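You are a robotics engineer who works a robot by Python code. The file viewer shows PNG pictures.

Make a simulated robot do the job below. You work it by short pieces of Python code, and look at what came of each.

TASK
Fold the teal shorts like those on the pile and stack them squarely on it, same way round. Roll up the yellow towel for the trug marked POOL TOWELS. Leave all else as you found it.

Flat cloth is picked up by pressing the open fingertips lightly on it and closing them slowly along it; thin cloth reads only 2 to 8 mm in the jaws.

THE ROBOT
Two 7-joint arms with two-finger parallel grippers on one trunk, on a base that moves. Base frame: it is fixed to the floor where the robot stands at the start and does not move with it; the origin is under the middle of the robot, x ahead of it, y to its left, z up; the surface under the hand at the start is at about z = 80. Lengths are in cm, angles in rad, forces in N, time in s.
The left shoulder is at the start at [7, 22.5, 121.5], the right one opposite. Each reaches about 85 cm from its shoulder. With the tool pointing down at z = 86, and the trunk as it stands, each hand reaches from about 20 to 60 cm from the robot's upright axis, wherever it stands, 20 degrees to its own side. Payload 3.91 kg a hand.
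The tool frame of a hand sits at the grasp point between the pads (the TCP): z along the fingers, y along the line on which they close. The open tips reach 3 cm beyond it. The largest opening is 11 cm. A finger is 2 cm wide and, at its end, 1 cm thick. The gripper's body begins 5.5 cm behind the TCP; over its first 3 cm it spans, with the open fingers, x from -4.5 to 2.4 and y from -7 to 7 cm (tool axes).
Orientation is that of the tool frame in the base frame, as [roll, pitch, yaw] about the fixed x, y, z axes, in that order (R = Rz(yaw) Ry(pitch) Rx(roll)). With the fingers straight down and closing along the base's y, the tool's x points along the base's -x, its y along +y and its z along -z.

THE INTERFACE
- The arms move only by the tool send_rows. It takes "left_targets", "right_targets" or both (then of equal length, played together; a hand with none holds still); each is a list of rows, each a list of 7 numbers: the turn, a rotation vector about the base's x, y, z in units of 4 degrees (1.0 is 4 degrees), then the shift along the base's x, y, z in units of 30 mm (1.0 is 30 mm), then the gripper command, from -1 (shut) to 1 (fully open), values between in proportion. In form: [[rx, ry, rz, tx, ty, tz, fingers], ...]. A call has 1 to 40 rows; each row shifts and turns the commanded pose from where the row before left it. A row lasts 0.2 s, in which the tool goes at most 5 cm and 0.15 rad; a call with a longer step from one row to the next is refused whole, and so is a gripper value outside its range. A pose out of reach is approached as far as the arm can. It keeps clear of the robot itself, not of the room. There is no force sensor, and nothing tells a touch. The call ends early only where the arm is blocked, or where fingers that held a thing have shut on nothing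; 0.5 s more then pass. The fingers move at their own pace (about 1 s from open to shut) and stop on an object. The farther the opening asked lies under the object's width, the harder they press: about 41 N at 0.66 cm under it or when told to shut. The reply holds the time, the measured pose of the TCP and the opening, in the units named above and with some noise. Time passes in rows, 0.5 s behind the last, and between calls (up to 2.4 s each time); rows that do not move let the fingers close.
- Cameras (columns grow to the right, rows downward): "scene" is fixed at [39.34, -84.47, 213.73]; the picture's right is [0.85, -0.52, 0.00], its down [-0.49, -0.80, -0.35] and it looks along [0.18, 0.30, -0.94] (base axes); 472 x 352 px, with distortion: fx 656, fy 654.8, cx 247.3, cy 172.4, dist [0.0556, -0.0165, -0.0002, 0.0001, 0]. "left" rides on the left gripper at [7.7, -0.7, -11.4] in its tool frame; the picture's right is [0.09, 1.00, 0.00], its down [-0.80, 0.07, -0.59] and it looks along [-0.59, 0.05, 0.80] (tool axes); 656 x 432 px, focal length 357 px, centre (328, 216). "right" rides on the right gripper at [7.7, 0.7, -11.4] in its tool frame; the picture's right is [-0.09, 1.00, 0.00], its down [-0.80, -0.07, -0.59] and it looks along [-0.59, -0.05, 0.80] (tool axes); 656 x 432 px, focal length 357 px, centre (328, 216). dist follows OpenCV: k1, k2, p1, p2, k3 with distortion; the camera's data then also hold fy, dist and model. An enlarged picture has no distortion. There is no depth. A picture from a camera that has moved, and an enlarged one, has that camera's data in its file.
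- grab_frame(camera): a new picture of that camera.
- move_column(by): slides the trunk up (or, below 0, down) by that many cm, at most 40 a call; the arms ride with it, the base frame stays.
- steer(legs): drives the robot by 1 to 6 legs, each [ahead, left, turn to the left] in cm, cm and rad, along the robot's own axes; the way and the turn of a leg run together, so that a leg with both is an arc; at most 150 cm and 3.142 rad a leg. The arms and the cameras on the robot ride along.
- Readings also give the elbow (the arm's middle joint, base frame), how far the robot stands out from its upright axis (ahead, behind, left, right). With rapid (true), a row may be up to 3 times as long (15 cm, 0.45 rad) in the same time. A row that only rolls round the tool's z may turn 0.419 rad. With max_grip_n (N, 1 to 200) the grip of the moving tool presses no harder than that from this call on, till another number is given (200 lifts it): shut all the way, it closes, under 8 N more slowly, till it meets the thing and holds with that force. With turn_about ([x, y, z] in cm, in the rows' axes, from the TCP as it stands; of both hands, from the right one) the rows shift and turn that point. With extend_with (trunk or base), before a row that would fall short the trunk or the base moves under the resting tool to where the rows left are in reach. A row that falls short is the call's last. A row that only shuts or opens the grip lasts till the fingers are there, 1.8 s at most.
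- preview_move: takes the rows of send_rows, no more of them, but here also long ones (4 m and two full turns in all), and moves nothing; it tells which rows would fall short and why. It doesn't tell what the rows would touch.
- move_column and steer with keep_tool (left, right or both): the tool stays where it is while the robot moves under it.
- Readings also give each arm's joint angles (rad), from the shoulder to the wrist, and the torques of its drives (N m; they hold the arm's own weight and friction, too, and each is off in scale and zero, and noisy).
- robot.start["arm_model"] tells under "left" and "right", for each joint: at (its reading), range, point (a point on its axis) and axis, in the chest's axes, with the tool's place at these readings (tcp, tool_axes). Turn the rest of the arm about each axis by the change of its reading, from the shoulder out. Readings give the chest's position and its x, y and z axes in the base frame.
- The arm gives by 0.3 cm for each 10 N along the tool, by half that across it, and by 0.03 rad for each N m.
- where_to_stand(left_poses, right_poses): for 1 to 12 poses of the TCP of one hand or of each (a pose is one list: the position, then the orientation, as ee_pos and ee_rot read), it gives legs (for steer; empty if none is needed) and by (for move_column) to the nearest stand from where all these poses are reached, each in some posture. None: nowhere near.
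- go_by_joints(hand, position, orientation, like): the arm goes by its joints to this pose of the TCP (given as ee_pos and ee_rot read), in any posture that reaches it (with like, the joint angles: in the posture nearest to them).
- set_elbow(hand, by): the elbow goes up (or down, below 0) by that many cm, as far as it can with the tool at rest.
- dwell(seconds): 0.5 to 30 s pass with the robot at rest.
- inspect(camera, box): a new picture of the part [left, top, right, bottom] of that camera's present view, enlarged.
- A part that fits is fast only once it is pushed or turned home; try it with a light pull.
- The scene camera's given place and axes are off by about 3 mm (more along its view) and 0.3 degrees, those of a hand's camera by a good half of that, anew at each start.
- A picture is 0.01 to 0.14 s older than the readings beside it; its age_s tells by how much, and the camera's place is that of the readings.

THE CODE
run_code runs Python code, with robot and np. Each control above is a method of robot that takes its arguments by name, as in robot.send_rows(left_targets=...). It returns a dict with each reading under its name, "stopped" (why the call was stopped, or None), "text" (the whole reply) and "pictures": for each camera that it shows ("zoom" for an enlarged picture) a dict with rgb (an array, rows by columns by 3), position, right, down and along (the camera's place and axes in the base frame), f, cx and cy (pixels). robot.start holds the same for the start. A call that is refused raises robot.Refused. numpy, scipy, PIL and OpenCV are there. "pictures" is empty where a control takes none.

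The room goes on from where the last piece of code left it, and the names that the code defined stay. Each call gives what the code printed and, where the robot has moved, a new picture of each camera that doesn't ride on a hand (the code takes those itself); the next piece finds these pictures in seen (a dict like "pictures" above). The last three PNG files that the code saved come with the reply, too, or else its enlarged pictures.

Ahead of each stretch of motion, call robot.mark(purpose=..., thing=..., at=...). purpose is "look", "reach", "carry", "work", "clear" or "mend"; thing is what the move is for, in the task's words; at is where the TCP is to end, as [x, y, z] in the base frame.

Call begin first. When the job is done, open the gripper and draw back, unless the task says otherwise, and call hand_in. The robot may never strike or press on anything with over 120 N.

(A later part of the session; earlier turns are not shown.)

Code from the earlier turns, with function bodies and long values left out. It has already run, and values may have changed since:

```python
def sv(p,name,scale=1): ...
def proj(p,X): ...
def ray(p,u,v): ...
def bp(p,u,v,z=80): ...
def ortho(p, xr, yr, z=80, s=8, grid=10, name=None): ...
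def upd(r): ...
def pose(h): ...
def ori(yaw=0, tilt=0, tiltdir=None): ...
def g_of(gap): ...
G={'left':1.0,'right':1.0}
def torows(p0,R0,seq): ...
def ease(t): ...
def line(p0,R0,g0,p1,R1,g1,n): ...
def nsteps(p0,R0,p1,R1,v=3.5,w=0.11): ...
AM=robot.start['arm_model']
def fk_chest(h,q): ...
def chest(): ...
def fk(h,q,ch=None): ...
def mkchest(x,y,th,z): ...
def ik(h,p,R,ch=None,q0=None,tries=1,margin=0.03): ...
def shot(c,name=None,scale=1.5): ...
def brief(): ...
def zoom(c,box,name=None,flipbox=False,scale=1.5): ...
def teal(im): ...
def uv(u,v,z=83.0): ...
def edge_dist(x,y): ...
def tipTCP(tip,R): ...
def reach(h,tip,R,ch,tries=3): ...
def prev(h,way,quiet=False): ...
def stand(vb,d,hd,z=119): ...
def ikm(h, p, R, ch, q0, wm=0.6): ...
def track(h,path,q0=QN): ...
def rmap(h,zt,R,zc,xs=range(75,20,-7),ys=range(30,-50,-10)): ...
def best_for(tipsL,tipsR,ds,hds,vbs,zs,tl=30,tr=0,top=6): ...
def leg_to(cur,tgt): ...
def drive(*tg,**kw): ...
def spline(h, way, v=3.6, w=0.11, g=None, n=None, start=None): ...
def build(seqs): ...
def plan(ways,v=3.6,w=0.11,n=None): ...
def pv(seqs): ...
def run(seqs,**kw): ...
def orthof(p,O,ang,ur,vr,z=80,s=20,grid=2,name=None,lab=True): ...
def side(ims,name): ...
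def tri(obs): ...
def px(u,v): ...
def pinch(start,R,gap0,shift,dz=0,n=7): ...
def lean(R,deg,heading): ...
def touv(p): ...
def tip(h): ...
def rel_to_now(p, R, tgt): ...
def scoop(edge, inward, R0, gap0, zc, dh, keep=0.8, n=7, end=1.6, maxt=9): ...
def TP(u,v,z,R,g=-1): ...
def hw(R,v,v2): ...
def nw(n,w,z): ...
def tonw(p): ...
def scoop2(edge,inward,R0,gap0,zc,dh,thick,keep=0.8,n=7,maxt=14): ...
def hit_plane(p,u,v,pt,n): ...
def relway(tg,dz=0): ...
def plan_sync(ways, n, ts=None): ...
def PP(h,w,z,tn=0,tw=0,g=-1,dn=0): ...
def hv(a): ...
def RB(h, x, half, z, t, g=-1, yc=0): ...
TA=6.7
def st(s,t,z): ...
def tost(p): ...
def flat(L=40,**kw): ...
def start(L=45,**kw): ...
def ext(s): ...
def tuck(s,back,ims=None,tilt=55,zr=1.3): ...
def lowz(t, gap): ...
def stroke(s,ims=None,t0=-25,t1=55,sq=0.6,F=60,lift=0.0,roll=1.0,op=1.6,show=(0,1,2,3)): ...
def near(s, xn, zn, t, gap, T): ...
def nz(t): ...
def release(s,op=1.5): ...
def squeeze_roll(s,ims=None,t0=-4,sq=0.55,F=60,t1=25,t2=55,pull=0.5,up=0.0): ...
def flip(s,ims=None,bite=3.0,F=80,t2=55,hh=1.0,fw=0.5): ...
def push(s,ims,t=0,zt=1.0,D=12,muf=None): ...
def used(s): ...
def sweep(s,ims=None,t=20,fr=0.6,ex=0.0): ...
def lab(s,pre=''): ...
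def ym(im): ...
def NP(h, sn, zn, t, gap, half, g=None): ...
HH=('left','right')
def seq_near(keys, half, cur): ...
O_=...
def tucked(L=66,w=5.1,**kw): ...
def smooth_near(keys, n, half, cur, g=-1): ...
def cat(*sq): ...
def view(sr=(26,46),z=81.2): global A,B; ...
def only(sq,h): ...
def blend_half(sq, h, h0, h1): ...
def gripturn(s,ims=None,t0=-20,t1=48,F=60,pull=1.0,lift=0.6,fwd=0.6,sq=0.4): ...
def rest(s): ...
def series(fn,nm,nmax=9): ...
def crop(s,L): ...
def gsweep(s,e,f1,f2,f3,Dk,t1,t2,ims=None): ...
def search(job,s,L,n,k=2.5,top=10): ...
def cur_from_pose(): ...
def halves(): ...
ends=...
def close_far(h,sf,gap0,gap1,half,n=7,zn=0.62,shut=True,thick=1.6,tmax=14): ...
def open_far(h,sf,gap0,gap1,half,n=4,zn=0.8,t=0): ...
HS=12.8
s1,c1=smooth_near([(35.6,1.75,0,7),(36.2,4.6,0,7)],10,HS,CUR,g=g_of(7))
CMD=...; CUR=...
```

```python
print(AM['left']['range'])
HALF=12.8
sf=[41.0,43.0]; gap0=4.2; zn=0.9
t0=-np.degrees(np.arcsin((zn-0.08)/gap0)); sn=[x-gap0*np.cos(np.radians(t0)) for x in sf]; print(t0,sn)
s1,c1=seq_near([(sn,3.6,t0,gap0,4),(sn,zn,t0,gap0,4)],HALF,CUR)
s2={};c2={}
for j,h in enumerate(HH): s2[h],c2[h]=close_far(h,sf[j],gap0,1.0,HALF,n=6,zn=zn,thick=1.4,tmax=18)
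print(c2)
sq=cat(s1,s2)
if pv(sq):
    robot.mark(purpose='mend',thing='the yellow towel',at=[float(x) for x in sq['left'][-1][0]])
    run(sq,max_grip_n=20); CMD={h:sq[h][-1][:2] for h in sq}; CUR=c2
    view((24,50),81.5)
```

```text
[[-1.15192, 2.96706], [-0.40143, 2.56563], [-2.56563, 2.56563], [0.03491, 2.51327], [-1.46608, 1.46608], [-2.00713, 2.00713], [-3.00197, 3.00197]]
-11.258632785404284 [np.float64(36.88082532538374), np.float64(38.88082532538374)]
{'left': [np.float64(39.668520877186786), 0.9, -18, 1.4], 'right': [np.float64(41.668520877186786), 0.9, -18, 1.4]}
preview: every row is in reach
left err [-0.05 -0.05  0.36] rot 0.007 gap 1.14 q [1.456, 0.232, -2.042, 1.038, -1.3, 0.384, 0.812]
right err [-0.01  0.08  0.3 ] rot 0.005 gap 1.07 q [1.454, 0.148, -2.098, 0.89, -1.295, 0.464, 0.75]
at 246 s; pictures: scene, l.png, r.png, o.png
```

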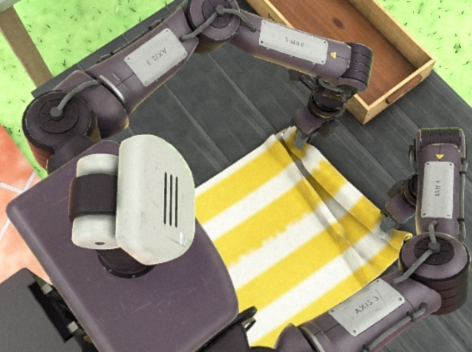

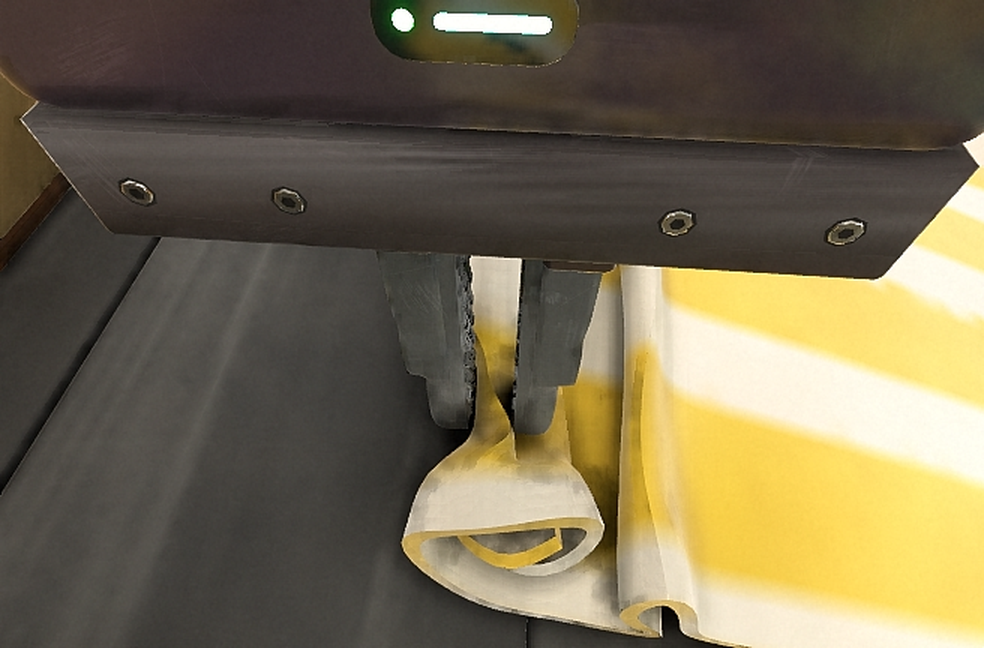

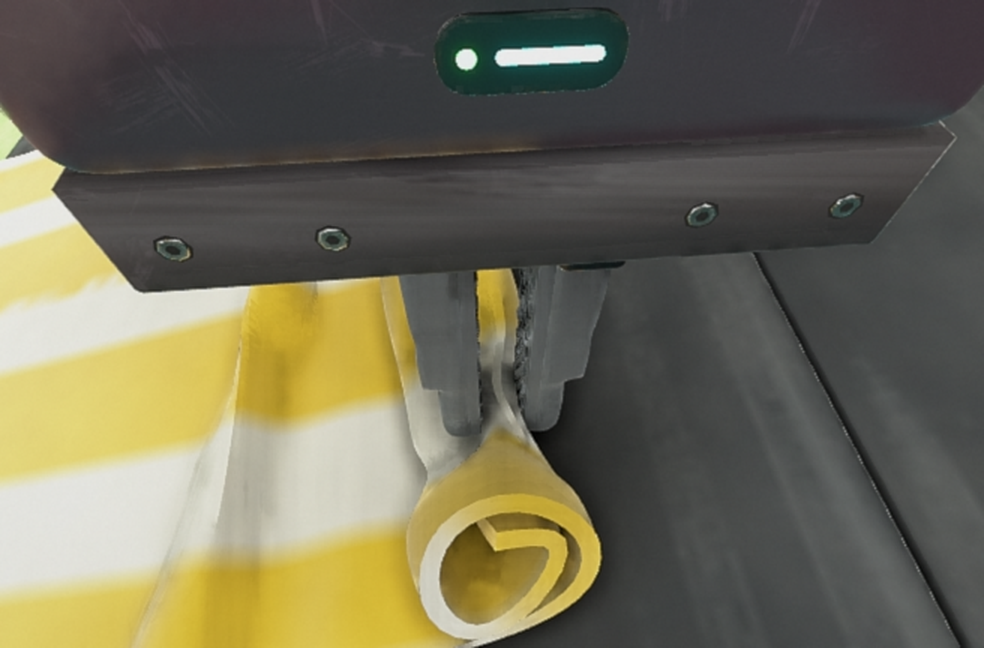

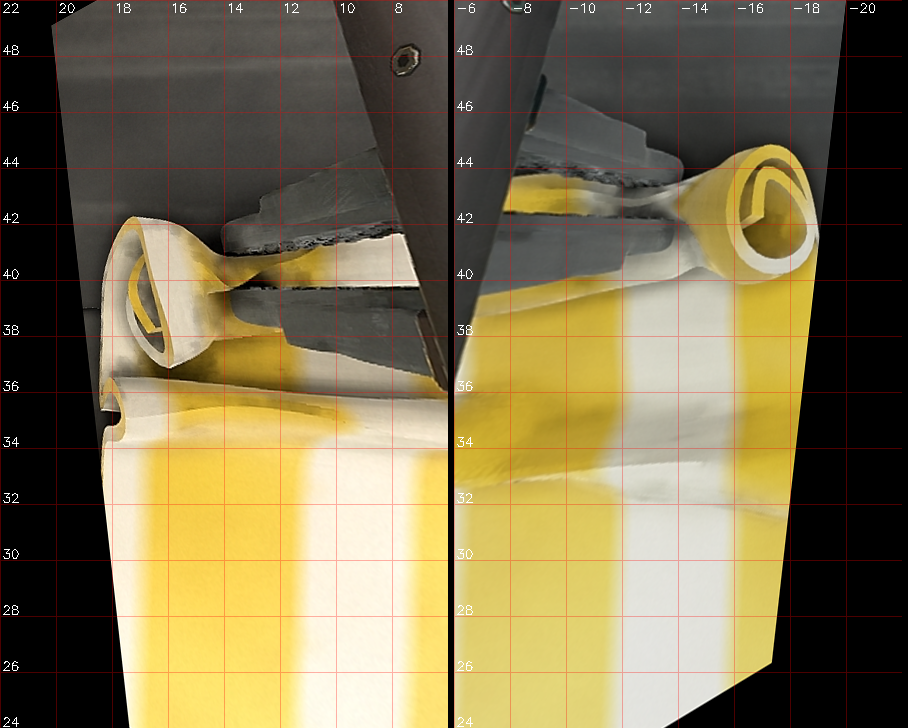

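```python
for h in HH: CUR[h][3]=1.1; CUR[h][0]+=0.15
sq,c=smooth_near([([41.6,42.9],1.5,-10,1.1),(45.6,1.5,6,1.1)],9,HALF,CUR)
if pv(sq):
    robot.mark(purpose='mend',thing='the yellow towel',at=[float(x) for x in sq['left'][-1][0]])
    run(sq); CMD={h:sq[h][-1][:2] for h in sq}; CUR=c
    view((28,52),81.5)
```

```text
preview: every row is in reach
left err [-0.06 -0.04  0.15] rot 0.008 gap 0.86 q [1.499, 0.414, -1.995, 1.361, -1.056, -0.058, 0.974]
right err [-0.1   0.08  0.27] rot 0.011 gap 0.86 q [1.513, 0.401, -2.012, 1.36, -1.047, -0.038, 0.976]
at 249 s; pictures: scene, l.png, r.png, o.png
```

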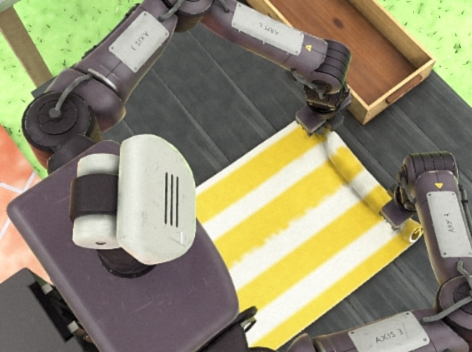

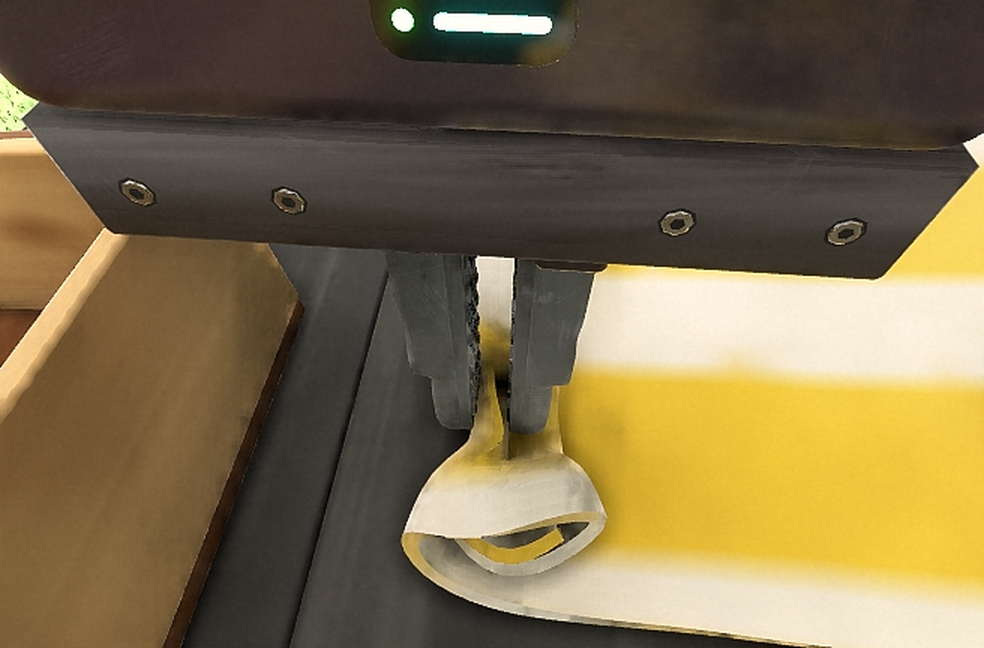

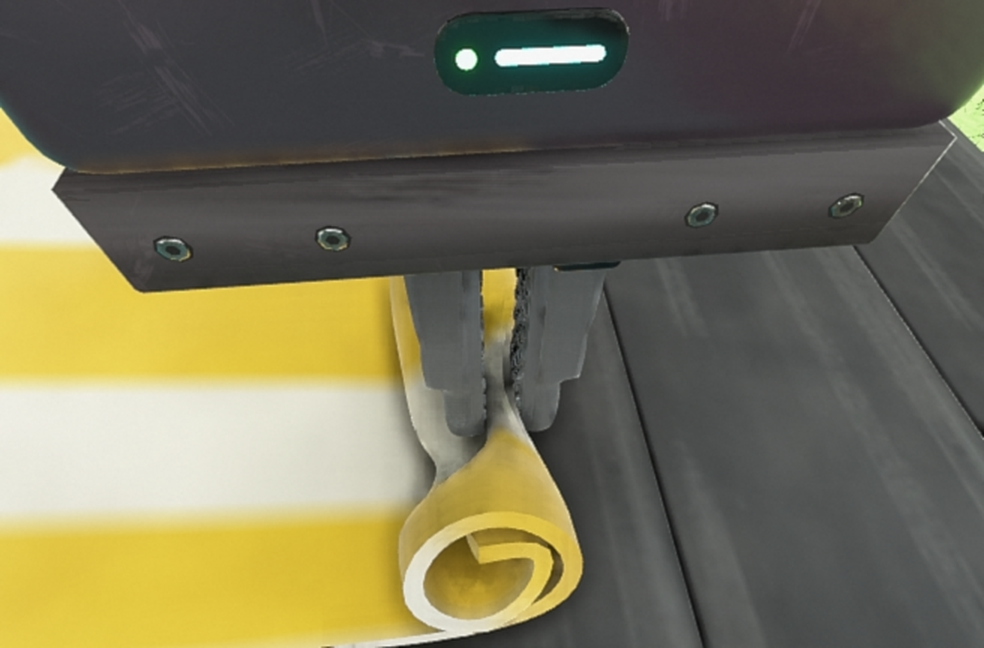

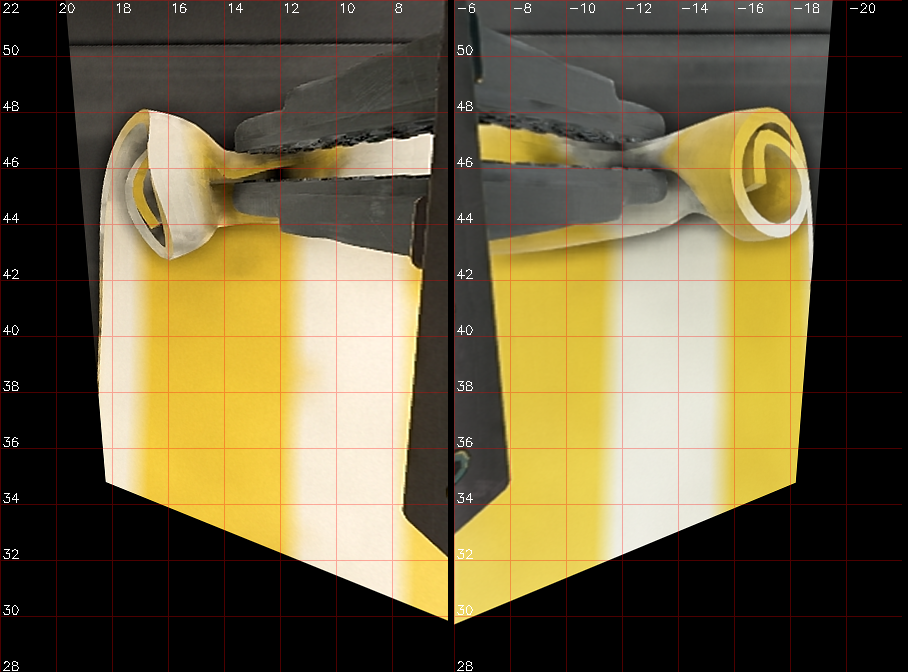

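```python
for h in HH: CUR[h][3]=0.9; CUR[h][0]+=0.1
sq,c=smooth_near([(45.0,3.0,16,0.9),(43.2,3.4,30,0.9),(41.2,2.6,42,0.9),(40.3,1.4,48,0.9)],10,HALF,CUR)
if pv(sq):
    robot.mark(purpose='work',thing='the yellow towel',at=[float(x) for x in sq['left'][-1][0]])
    run(sq); CMD={h:sq[h][-1][:2] for h in sq}; CUR=c
    view((28,52),81.5)
```

```text
preview: every row is in reach
left err [-0.02  0.    0.08] rot 0.0 gap 0.68 q [1.494, 0.562, -2.409, 1.965, -0.216, -1.126, 0.88]
right err [-0.05  0.07  0.11] rot 0.008 gap 0.73 q [1.504, 0.543, -2.426, 1.963, -0.208, -1.129, 0.895]
at 253 s; pictures: scene, l.png, r.png, o.png
```

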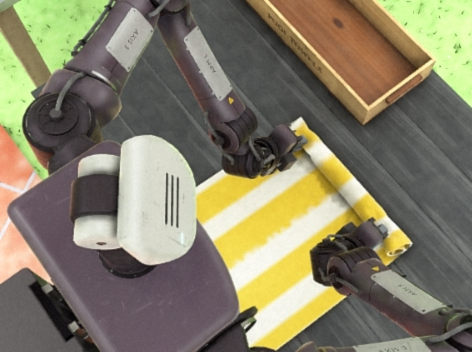

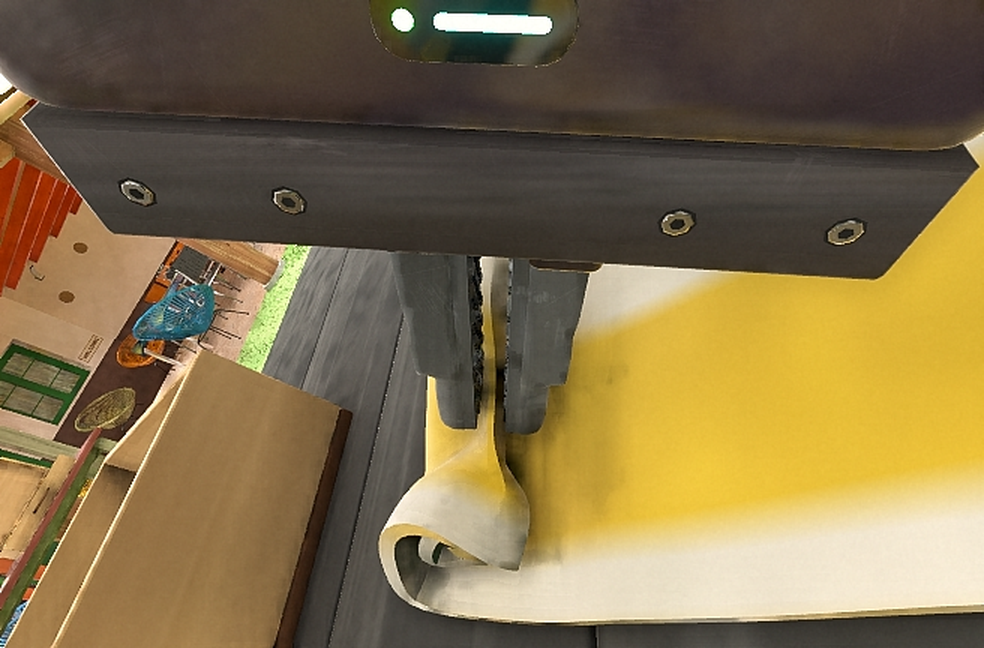

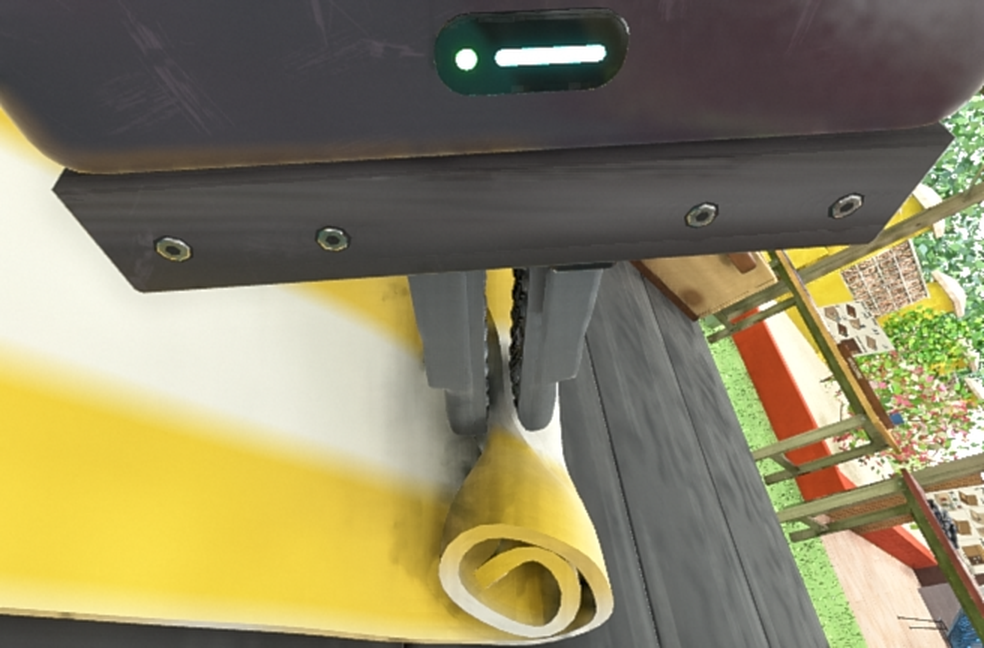

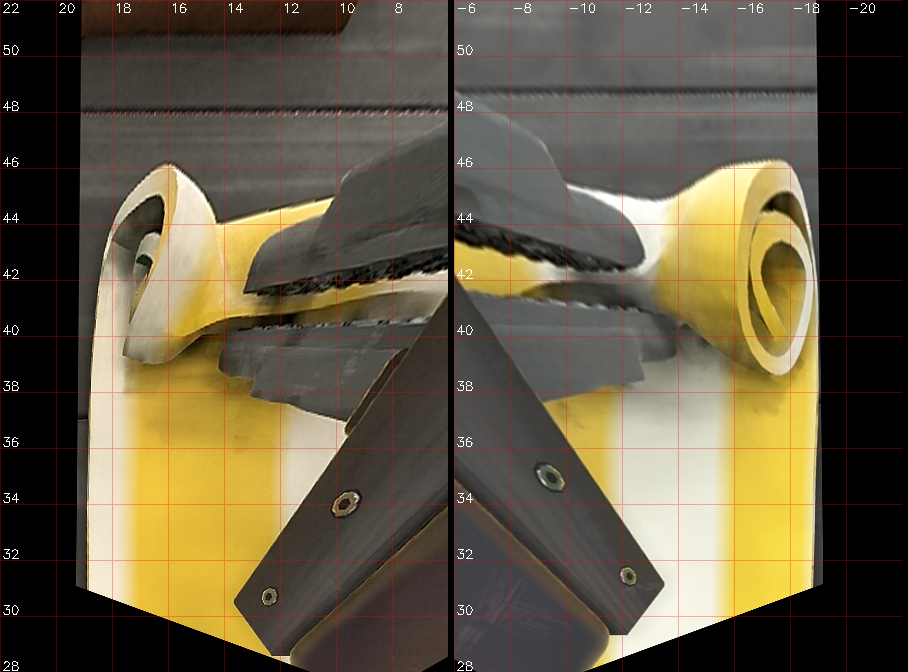

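```python
for h in HH: CUR[h][3]=0.8
s1,c=seq_near([(40.1,1.4,48,2.8,3),(39.9,1.5,48,3.2,1)],HALF,CUR)
s2,c=smooth_near([(37.6,3.7,46,3.2),(37.2,5.6,28,4.2),(38.0,6.0,5,5.2),(38.4,5.8,-8,5.6)],11,HALF,c,g=None)
sq=cat(s1,s2)
if pv(sq):
    robot.mark(purpose='reach',thing='the yellow towel',at=[float(x) for x in sq['left'][-1][0]])
    run(sq); CMD={h:sq[h][-1][:2] for h in sq}; CUR=c
    view((28,52),81.5)
```

```text
preview: every row is in reach
left err [-0.02  0.02  0.07] rot 0.003 gap 5.49 q [1.536, 0.414, -1.918, 1.374, -1.29, 0.148, 0.965]
right err [0.01 0.   0.05] rot 0.003 gap 5.49 q [1.527, 0.414, -1.904, 1.367, -1.295, 0.141, 0.955]
at 256 s; pictures: scene, l.png, r.png, o.png
```

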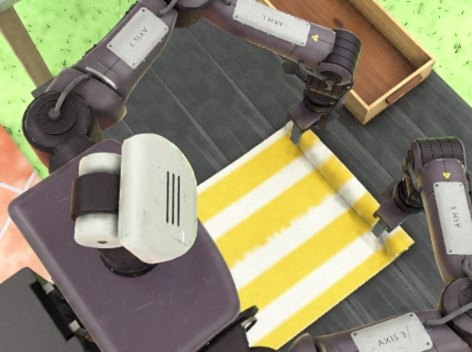

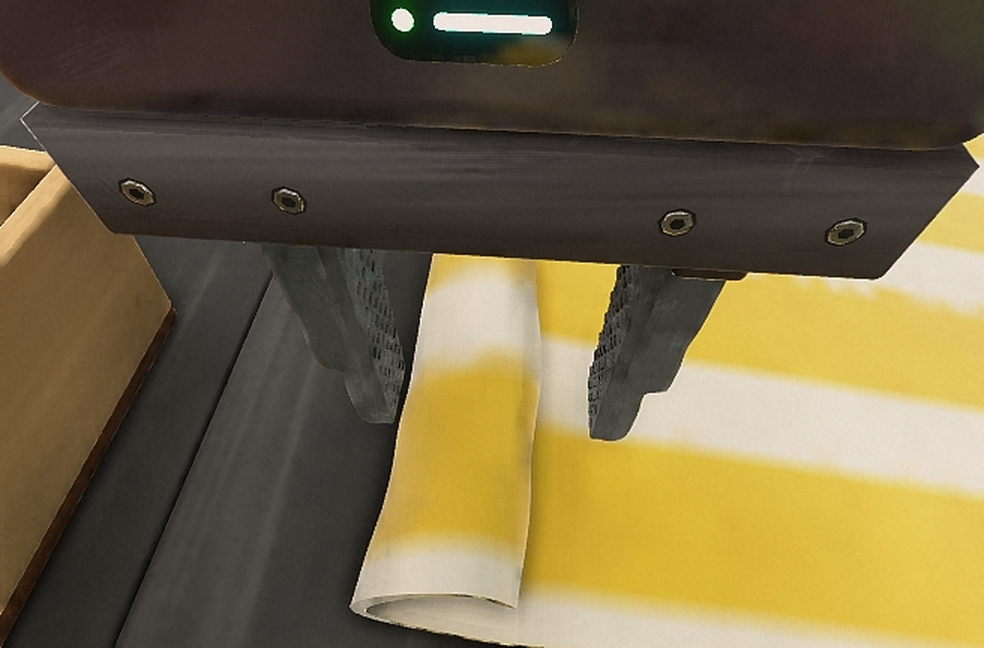

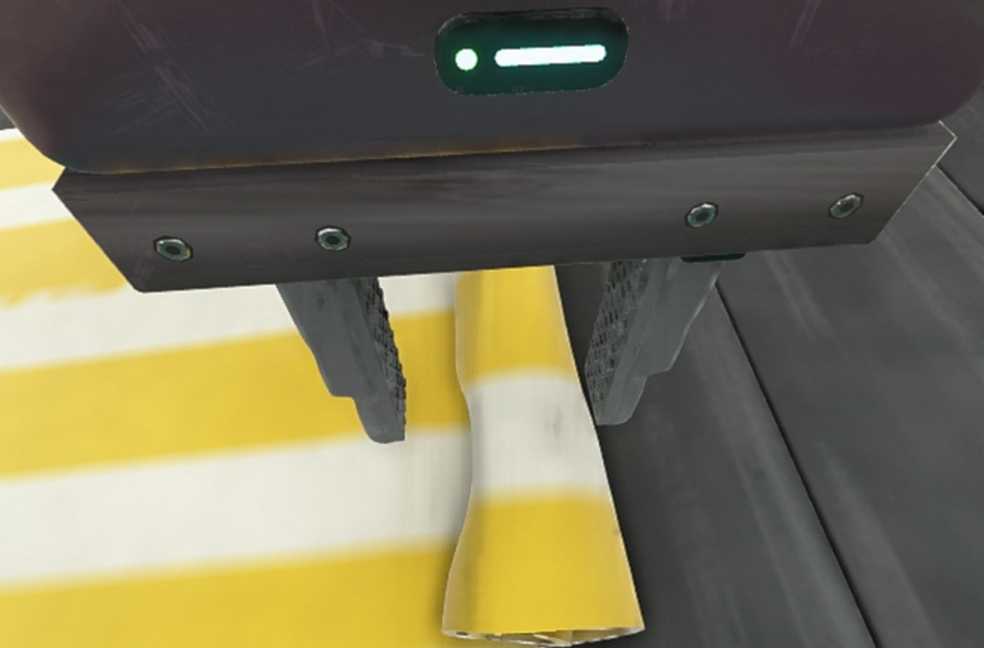

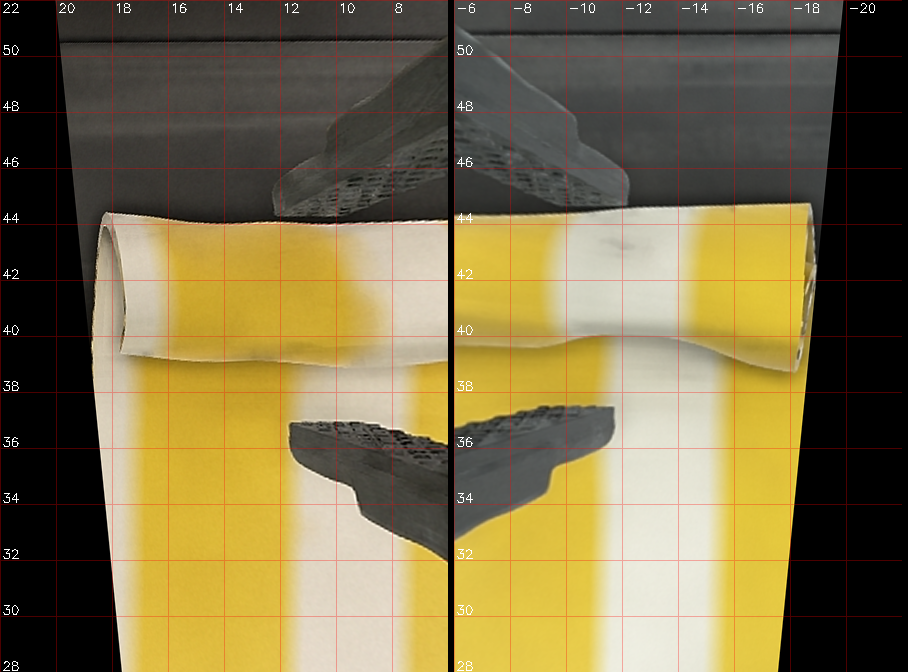

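```python
import os
print(os.getcwd(), os.listdir('.')[:80], os.cpu_count())
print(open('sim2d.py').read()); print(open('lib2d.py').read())
```

```text
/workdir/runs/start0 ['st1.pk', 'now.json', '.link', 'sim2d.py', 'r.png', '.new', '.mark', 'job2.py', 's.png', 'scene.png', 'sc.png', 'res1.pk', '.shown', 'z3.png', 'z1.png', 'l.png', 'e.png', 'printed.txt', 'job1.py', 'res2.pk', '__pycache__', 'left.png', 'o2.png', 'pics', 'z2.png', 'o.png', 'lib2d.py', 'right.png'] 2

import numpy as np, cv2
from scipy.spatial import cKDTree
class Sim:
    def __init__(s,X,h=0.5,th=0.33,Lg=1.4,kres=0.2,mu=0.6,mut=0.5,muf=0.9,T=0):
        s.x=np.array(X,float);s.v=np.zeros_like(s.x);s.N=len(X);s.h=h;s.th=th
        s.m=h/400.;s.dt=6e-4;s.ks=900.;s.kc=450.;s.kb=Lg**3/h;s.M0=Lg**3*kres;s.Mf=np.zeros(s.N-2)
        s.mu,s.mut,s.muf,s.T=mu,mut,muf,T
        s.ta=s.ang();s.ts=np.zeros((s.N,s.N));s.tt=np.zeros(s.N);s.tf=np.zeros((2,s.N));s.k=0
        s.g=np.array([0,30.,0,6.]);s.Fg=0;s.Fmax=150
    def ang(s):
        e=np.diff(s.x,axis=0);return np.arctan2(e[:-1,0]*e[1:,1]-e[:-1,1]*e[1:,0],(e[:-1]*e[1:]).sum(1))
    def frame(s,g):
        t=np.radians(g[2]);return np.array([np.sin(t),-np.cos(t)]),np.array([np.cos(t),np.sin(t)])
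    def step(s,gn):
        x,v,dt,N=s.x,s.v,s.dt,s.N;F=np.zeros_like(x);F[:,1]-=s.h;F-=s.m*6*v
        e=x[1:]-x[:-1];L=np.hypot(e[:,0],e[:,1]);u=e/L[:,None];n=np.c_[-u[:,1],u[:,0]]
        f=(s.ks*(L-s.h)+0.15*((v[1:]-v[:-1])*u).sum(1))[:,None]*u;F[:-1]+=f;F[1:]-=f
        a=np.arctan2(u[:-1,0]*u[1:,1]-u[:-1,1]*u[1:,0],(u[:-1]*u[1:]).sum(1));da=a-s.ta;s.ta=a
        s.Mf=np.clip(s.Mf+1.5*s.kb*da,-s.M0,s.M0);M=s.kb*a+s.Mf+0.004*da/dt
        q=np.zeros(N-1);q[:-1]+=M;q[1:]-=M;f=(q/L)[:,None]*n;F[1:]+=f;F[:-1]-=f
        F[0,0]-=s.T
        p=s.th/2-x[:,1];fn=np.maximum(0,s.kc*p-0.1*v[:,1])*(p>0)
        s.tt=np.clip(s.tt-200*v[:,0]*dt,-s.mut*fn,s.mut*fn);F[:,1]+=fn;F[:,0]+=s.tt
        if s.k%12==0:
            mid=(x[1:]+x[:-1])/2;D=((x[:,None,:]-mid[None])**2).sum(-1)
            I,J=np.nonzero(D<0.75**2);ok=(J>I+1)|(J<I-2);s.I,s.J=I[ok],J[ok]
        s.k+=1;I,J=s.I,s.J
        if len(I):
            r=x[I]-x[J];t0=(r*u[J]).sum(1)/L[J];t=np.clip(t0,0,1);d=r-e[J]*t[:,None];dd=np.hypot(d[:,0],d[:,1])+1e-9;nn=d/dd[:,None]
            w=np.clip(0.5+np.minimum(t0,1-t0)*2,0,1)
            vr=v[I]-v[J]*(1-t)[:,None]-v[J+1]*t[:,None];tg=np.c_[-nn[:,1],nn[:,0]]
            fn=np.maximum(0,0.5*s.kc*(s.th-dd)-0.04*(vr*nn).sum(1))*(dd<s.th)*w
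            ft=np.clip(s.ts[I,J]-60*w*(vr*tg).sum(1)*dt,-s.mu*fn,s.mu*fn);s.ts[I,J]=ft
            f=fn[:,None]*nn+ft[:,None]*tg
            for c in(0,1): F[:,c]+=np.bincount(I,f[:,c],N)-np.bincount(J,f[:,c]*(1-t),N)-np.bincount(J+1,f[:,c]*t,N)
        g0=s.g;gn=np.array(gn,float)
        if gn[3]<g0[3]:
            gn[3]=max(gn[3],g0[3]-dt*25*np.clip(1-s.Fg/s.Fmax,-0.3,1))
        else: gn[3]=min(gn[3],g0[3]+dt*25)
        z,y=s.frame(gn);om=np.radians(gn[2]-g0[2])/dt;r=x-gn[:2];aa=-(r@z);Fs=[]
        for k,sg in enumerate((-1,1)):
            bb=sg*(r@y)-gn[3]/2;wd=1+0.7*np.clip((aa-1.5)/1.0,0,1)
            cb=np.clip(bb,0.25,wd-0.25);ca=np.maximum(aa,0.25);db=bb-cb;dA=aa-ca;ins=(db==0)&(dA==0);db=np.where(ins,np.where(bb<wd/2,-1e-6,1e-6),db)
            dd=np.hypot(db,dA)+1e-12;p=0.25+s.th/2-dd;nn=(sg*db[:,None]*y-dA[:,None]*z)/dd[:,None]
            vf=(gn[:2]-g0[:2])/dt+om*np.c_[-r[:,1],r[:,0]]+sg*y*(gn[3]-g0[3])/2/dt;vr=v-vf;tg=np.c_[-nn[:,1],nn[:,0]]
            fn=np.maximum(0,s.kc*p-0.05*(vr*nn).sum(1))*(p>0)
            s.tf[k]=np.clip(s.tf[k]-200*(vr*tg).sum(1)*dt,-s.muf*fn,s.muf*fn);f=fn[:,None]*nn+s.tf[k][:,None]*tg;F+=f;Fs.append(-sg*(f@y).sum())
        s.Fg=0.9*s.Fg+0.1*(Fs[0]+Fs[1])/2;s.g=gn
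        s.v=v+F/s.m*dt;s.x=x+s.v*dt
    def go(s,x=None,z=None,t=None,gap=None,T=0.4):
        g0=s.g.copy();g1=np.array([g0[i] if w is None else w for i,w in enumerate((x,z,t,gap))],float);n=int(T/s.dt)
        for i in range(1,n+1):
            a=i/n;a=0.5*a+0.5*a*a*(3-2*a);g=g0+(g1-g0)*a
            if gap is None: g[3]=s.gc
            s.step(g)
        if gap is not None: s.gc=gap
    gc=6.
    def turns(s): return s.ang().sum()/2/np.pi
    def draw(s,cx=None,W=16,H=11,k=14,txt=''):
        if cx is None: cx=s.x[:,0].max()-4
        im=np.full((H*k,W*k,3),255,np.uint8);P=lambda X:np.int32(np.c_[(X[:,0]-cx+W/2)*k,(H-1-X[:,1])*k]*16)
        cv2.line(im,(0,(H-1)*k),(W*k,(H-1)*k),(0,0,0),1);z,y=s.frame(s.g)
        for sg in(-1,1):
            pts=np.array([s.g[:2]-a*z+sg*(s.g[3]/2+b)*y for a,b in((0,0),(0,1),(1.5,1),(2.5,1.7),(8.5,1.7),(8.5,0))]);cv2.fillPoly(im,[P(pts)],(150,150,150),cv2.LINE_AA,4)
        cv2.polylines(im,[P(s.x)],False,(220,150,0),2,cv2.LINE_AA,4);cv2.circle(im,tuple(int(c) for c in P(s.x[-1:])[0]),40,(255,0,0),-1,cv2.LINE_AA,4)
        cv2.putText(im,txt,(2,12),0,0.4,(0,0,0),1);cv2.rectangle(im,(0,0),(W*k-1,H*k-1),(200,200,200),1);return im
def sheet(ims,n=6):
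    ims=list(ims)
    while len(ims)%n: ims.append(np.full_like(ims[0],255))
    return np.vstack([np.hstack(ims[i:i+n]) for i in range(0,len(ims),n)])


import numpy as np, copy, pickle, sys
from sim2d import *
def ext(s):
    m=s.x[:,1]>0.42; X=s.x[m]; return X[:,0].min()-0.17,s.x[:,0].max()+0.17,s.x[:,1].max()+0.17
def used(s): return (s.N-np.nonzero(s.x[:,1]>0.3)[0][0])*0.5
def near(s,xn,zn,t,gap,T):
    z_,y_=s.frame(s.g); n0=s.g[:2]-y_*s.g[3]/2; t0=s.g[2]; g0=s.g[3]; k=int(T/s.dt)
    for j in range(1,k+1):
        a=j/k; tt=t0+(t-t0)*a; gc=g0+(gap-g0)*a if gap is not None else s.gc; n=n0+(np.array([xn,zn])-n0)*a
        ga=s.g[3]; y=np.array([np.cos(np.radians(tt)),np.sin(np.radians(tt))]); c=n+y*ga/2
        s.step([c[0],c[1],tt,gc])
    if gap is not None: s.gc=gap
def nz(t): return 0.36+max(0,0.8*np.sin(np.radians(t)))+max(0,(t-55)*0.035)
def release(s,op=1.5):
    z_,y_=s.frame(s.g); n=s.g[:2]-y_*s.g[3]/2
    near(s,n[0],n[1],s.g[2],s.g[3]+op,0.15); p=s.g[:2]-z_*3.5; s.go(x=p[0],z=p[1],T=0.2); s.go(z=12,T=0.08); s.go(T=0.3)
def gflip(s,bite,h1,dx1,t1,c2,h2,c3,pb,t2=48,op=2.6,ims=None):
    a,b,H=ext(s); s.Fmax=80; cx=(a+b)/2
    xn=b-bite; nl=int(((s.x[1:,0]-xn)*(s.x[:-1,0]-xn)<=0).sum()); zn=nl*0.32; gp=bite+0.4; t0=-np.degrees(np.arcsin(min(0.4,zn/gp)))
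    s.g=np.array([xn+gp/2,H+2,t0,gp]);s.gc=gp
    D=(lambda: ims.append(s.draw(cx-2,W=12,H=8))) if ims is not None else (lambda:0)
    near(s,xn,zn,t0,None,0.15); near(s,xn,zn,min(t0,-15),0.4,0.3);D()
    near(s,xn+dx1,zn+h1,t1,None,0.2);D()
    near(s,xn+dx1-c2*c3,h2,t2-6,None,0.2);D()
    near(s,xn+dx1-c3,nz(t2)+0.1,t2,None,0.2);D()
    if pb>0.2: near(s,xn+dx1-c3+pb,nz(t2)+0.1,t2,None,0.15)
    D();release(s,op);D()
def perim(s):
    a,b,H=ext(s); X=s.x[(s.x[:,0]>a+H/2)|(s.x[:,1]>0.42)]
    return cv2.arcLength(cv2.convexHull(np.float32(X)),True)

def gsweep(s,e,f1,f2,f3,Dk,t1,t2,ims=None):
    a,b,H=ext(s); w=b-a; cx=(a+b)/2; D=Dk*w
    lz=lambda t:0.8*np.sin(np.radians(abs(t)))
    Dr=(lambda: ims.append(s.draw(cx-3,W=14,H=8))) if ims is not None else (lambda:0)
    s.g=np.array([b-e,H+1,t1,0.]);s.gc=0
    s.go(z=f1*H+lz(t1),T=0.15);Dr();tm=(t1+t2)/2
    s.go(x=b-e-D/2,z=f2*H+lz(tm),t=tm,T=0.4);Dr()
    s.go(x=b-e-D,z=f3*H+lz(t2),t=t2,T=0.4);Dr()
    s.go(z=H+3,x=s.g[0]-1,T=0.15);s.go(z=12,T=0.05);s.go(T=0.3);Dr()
at 256 s; pictures: none, as the robot has not moved
```

```python
open('job3.py','w').write('''
import numpy as np, copy, pickle, sys, cv2
from lib2d import *
def start(Lr=20.,L=71.,r0=1.85):
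    X=[];n=int(L/0.5);nr=int(Lr/0.5)
    for i in range(n-nr): X.append([i*0.5,0.17])
    c=np.array([X[-1][0]+0.5,0.17+r0]);ph=0
    for i in range(nr):
        r=r0-0.42*ph/2/np.pi; X.append(c+r*np.array([np.sin(ph),-np.cos(ph)])); ph+=0.5/r
    s=Sim(X,th=0.31,Lg=1.35,kres=0.3,mut=0.4); s.Mf[:]=-s.M0*(np.arange(s.N-2)>n-nr); s.go(T=0.8); return s
def far(s,xf,zf,t,gap,T):
    z_,y_=s.frame(s.g); n0=s.g[:2]+y_*s.g[3]/2; t0=s.g[2]; g0=s.g[3]; k=int(T/s.dt)
    for j in range(1,k+1):
        a=j/k; tt=t0+(t-t0)*a; gc=g0+(gap-g0)*a if gap is not None else s.gc; n=n0+(np.array([xf,zf])-n0)*a
        ga=s.g[3]; y=np.array([np.cos(np.radians(tt)),np.sin(np.radians(tt))]); c=n-y*ga/2
        s.step([c[0],c[1],tt,gc])
    if gap is not None: s.gc=gap
def stroke(s,mode,fb,t0,t1,lift,trav,t2=48,sq=0.0,ims=None):
    a,b,H=ext(s); W=b-a; s.Fmax=80; cx=(a+b)/2
    D=(lambda: ims.append(s.draw(cx-2,W=13,H=9,k=12))) if ims is not None else (lambda:0)
    xn=b-fb*W; xf=b+0.4
    if mode=='p':
        nl=int(((s.x[1:,0]-xn)*(s.x[:-1,0]-xn)<=0).sum()); zn=nl*0.31; t0=-np.degrees(np.arctan2(zn-0.2,xf-xn)); t0=max(t0,-28); t1=min(t0,t1)
    gp=(xf-xn)/np.cos(np.radians(t0)); zf=0.15
    y=np.array([np.cos(np.radians(t0)),np.sin(np.radians(t0))]); c=np.array([xf,zf+H+1])-y*gp/2
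    s.g=np.array([c[0],c[1],t0,gp]);s.gc=gp
    far(s,xf,zf,t0,None,0.15);D()
    if mode=='p':
        k=int(0.35/s.dt)
        for j in range(1,k+1):
            gc=gp+(0.3-gp)*j/k; ga=s.g[3]; tt=-min(abs(t1),np.degrees(np.arcsin(min(1,(zn-0.2)/ga)))); y=np.array([np.cos(np.radians(tt)),np.sin(np.radians(tt))])
            s.step([xf-y[0]*ga/2,max(zn+y[1]*ga/2,0.15-y[1]*ga/2),tt,gc])
        s.gc=0.3
    else: far(s,xf,zf+0.15,t1,sq*W if sq else 0.3,0.35)
    D(); z_,y_=s.frame(s.g); n=s.g[:2]-y_*s.g[3]/2; tt=s.g[2]; ze=nz(t2)+0.2
    for f,hh,ft in((0.12,0.8,0.25),(0.45,1,0.55),(0.82,0.6,0.85),(1,0,1)):
        near(s,n[0]-trav*f,n[1]+(ze-n[1])*f+lift*hh,tt+(t2-tt)*ft,None,0.13)
        if f==0.45: D()
    D();release(s,1.8);D()
if __name__=='__main__':
    cfgs=eval(sys.argv[1]); s0=start(); rows=[]
    for cf in cfgs:
        s=copy.deepcopy(s0); ims=[]; log=[]
        for i in range(16):
            stroke(s,*cf); a,b,H=ext(s); log.append((used(s),round(b-a,1),round(H,1))); ims.append(s.draw((a+b)/2,W=10,H=8,k=9,txt='%d'%used(s)))
            if used(s)>66: break
        print(cf,len(log),'turns %.2f'%s.turns(),[(float(u),float(w),float(h)) for u,w,h in log],flush=True)
        while len(ims)<16: ims.append(np.full_like(ims[0],255))
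        rows.append(np.hstack(ims))
    cv2.imwrite(sys.argv[2],np.vstack(rows))
''')
import subprocess,sys,time
t=time.time()
P1=subprocess.Popen([sys.executable,'job3.py',"[('p',0.65,0,-20,1.8,5.3),('p',0.8,0,-20,1.5,4.5)]",'j1.jpg'],stdout=subprocess.PIPE,stderr=subprocess.STDOUT,text=True)
P2=subprocess.Popen([sys.executable,'job3.py',"[('w',1.08,-12,-15,1.2,3.0),('w',1.0,-25,-25,1.2,4.0)]",'j2.jpg'],stdout=subprocess.PIPE,stderr=subprocess.STDOUT,text=True)
print(P1.communicate()[0],P2.communicate()[0],time.time()-t)
import cv2
cv2.imwrite('z1.png',np.vstack([cv2.imread('j1.jpg'),cv2.imread('j2.jpg')]))
```

```text
('p', 0.65, 0, -20, 1.8, 5.3) 16 turns 5.04 [(20.0, 4.3, 2.9), (22.5, 4.1, 3.0), (21.5, 4.3, 2.8), (23.5, 4.4, 2.9), (23.0, 4.3, 3.0), (24.5, 4.4, 3.1), (26.0, 4.5, 3.1), (28.5, 4.6, 3.2), (29.5, 4.6, 3.5), (31.0, 5.0, 3.5), (33.0, 5.3, 3.2), (34.5, 5.2, 3.5), (36.0, 5.3, 3.6), (37.5, 5.3, 3.7), (39.5, 5.5, 3.6), (42.0, 5.3, 3.9)]
('p', 0.8, 0, -20, 1.5, 4.5) 16 turns 4.52 [(18.5, 4.3, 2.9), (19.0, 4.3, 2.9), (20.0, 4.2, 3.1), (21.5, 4.3, 3.1), (22.5, 4.3, 3.0), (24.0, 4.4, 3.1), (25.5, 4.3, 3.3), (26.5, 4.3, 3.4), (28.5, 4.3, 3.4), (30.5, 4.4, 3.3), (32.5, 4.7, 3.6), (34.0, 4.8, 3.7), (36.0, 5.6, 3.6), (38.0, 5.6, 3.7), (41.0, 5.3, 3.9), (43.0, 5.4, 3.8)]
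 ('w', 1.08, -12, -15, 1.2, 3.0) 16 turns 2.00 [(18.0, 4.4, 2.8), (18.0, 4.4, 2.8), (17.5, 4.5, 2.8), (17.5, 4.4, 2.8), (17.5, 4.3, 2.8), (17.5, 4.3, 2.8), (17.0, 4.3, 2.8), (17.0, 4.3, 2.8), (16.5, 4.2, 2.8), (16.5, 4.2, 2.8), (16.5, 4.2, 2.8), (16.5, 4.3, 2.8), (16.5, 4.2, 2.8), (16.0, 4.2, 2.8), (16.0, 4.1, 2.8), (16.0, 4.1, 2.8)]
('w', 1.0, -25, -25, 1.2, 4.0) 16 turns 2.05 [(18.5, 4.2, 2.9), (18.5, 4.2, 3.0), (18.5, 4.2, 3.0), (18.5, 4.2, 2.9), (18.5, 4.2, 3.0), (18.5, 4.2, 3.0), (18.5, 4.2, 3.0), (18.5, 4.2, 3.0), (18.5, 4.2, 3.0), (18.5, 4.2, 3.0), (18.5, 4.2, 3.0), (18.5, 4.2, 3.0), (18.5, 4.2, 3.0), (18.5, 4.2, 3.0), (18.5, 4.2, 3.0), (18.5, 4.2, 3.0)]
 83.4272563457489
at 256 s; pictures: z1.png
```

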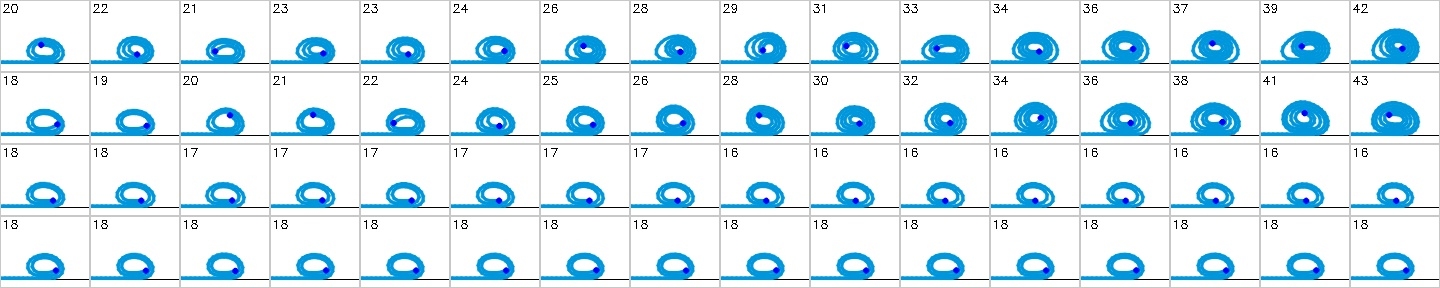

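```python
import importlib, job3, copy
from job3 import *
s0=job3.start(26,71,2.0); print(used(s0),ext(s0))
rows=[]
for cf in [('p',0.65,0,-20,1.8,5.3),('p',0.65,0,-20,2.2,7),('w',1.08,-12,-15,1.2,3.0),('w',1.08,-12,-15,1.5,5.0),('w',1.0,-25,-25,1.2,6.0)]:
    s=copy.deepcopy(s0); ims=[]; job3.stroke(s,*cf,ims=ims); print(cf,used(s),np.round(ext(s),1)); rows.append(np.hstack(ims))
cv2.imwrite('z1.png',cv2.resize(np.vstack(rows),None,fx=1.4,fy=1.4))
```

```text
23.5 (np.float64(43.060906322102205), np.float64(47.796713783943154), np.float64(2.8911958718611377))
('p', 0.65, 0, -20, 1.8, 5.3) 26.0 [41.3 46.   3. ]
('p', 0.65, 0, -20, 2.2, 7) 27.0 [40.4 45.2  3.1]
('w', 1.08, -12, -15, 1.2, 3.0) 23.5 [43.1 47.9  3. ]
('w', 1.08, -12, -15, 1.5, 5.0) 25.0 [40.8 46.5  3. ]
('w', 1.0, -25, -25, 1.2, 6.0) 26.0 [39.9 45.   3.1]
at 256 s; pictures: z1.png
```

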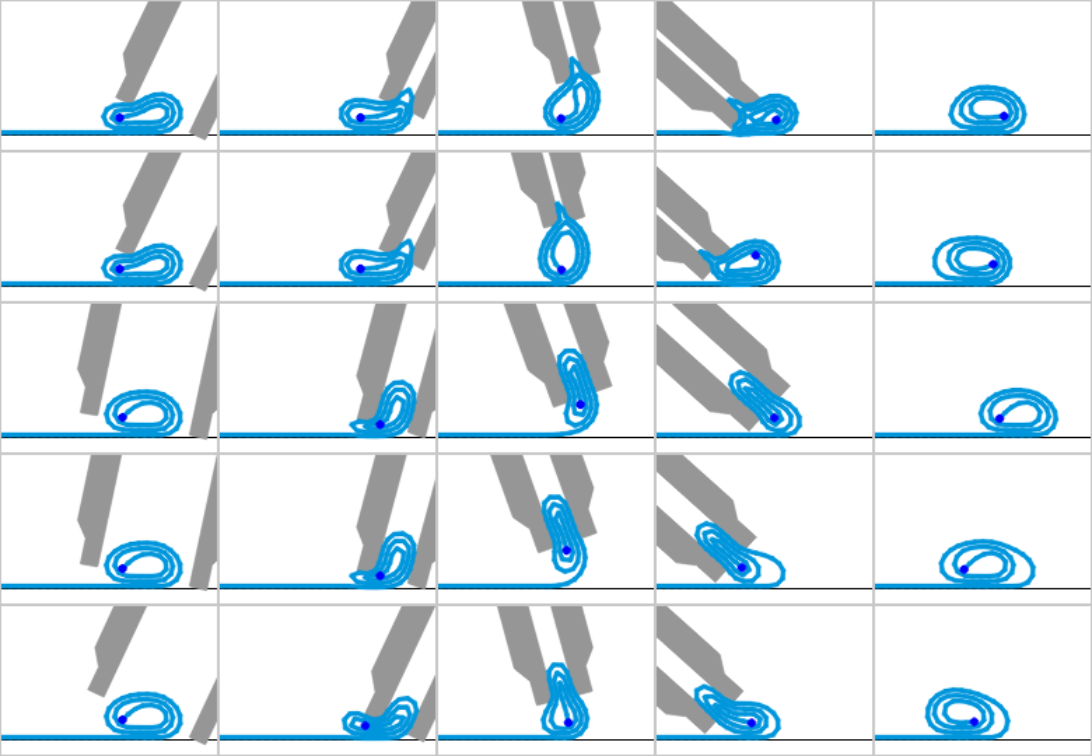

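```python
open('job4.py','w').write('''
import numpy as np, copy, pickle, sys, cv2
from job3 import *
def stroke2(s,fb,tm,lift,trav,t2=48,mix=0.,drag=0,sqz=1.0,ims=None,op=1.8):
    a,b,H=ext(s); W=b-a; s.Fmax=80; cx=(a+b)/2
    D=(lambda: ims.append(s.draw(cx-2,W=13,H=9,k=12))) if ims is not None else (lambda:0)
    xn=b-fb*W; xf=b+0.6
    nl=int(((s.x[1:,0]-xn)*(s.x[:-1,0]-xn)<=0).sum()); zn=nl*0.31*sqz; t0=max(-tm,-np.degrees(np.arctan2(zn-0.2,xf-xn)))
    gp=(xf-xn)/np.cos(np.radians(t0)); y=np.array([np.cos(np.radians(t0)),np.sin(np.radians(t0))]); c=np.array([xn,zn+H+1])+y*gp/2
    s.g=np.array([c[0],c[1],t0,gp]);s.gc=gp
    near(s,xn,zn,t0,None,0.15);D()
    k=int(0.35/s.dt)
    for j in range(1,k+1):
        gc=gp+(0.3-gp)*j/k; ga=s.g[3]; tt=-min(tm,np.degrees(np.arcsin(min(1,(zn-0.2)/ga)))); y=np.array([np.cos(np.radians(tt)),np.sin(np.radians(tt))])
        s.step([xn+mix*(gp-ga)+y[0]*ga/2,zn+y[1]*ga/2,tt,gc])
    s.gc=0.3
    D(); z_,y_=s.frame(s.g); n=s.g[:2]-y_*s.g[3]/2; tt=s.g[2]; ze=nz(t2)+0.2
    if drag: n=n+[drag,0.3]; near(s,n[0],n[1],tt,None,0.25)
    for f,hh,ft in((0.12,0.8,0.25),(0.45,1,0.55),(0.82,0.6,0.85),(1,0,1)):
        near(s,n[0]-trav*f,n[1]+(ze-n[1])*f+lift*hh,tt+(t2-tt)*ft,None,0.13)
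        if f==0.45: D()
    D();release(s,op);D()
if __name__=='__main__':
    cfgs=eval(sys.argv[1]); s0=start(23,71,2.0); rows=[]
    for cf in cfgs:
        s=copy.deepcopy(s0); ims=[]; log=[]
        for i in range(16):
            stroke2(s,*cf); a,b,H=ext(s); log.append((used(s),round(b-a,1),round(H,1))); ims.append(s.draw((a+b)/2,W=10,H=8,k=9,txt='%d'%used(s)))
            if used(s)>66: break
        print(cf,len(log),'turns %.2f'%s.turns(),[(float(u),float(w),float(h)) for u,w,h in log],flush=True)
        while len(ims)<16: ims.append(np.full_like(ims[0],255))
        rows.append(np.hstack(ims))
    cv2.imwrite(sys.argv[2],np.vstack(rows))
''')
t=time.time()
P1=subprocess.Popen([sys.executable,'job4.py',"[(0.65,20,1.8,5.5),(0.65,25,1.8,7)]",'j1.jpg'],stdout=subprocess.PIPE,stderr=subprocess.STDOUT,text=True)
P2=subprocess.Popen([sys.executable,'job4.py',"[(0.8,25,1.5,5.0),(0.8,25,1.8,6.5)]",'j2.jpg'],stdout=subprocess.PIPE,stderr=subprocess.STDOUT,text=True)
print(P1.communicate()[0],P2.communicate()[0],time.time()-t)
cv2.imwrite('z1.png',np.vstack([cv2.imread('j1.jpg'),cv2.imread('j2.jpg')]))
```

```text
(0.65, 20, 1.8, 5.5) 13 turns 6.98 [(23.5, 5.2, 2.8), (28.0, 5.5, 3.0), (31.5, 5.7, 3.3), (35.5, 5.8, 3.4), (39.5, 6.0, 3.6), (43.5, 6.1, 3.7), (47.5, 6.0, 3.9), (51.5, 6.1, 4.0), (55.0, 5.9, 4.3), (58.5, 6.0, 4.4), (61.5, 6.2, 4.6), (64.0, 6.2, 4.8), (67.5, 6.7, 4.8)]
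(0.65, 25, 1.8, 7) 10 turns 5.73 [(24.5, 6.1, 2.8), (29.5, 6.8, 3.0), (35.0, 7.3, 3.4), (40.5, 7.5, 3.5), (45.0, 7.8, 3.5), (51.0, 7.7, 3.8), (55.0, 7.8, 3.8), (60.5, 7.6, 4.0), (65.5, 7.6, 4.3), (70.5, 8.1, 4.1)]
 (0.8, 25, 1.5, 5.0) 12 turns 5.52 [(23.0, 5.6, 3.0), (27.0, 6.4, 2.9), (31.0, 7.3, 3.2), (35.0, 7.6, 3.0), (39.5, 8.1, 3.4), (44.0, 8.2, 3.1), (47.5, 8.0, 3.5), (51.5, 7.9, 3.4), (55.5, 7.9, 3.4), (59.5, 7.8, 3.5), (63.5, 7.6, 3.9), (68.5, 7.5, 4.0)]
(0.8, 25, 1.8, 6.5) 9 turns 4.53 [(24.0, 6.5, 3.0), (28.5, 7.3, 2.7), (32.5, 8.1, 3.2), (38.0, 9.2, 2.9), (43.0, 10.1, 2.9), (49.5, 10.5, 3.0), (55.0, 10.9, 3.4), (61.0, 11.1, 3.3), (68.0, 11.0, 3.3)]
 60.132325649261475
at 256 s; pictures: z1.png
```

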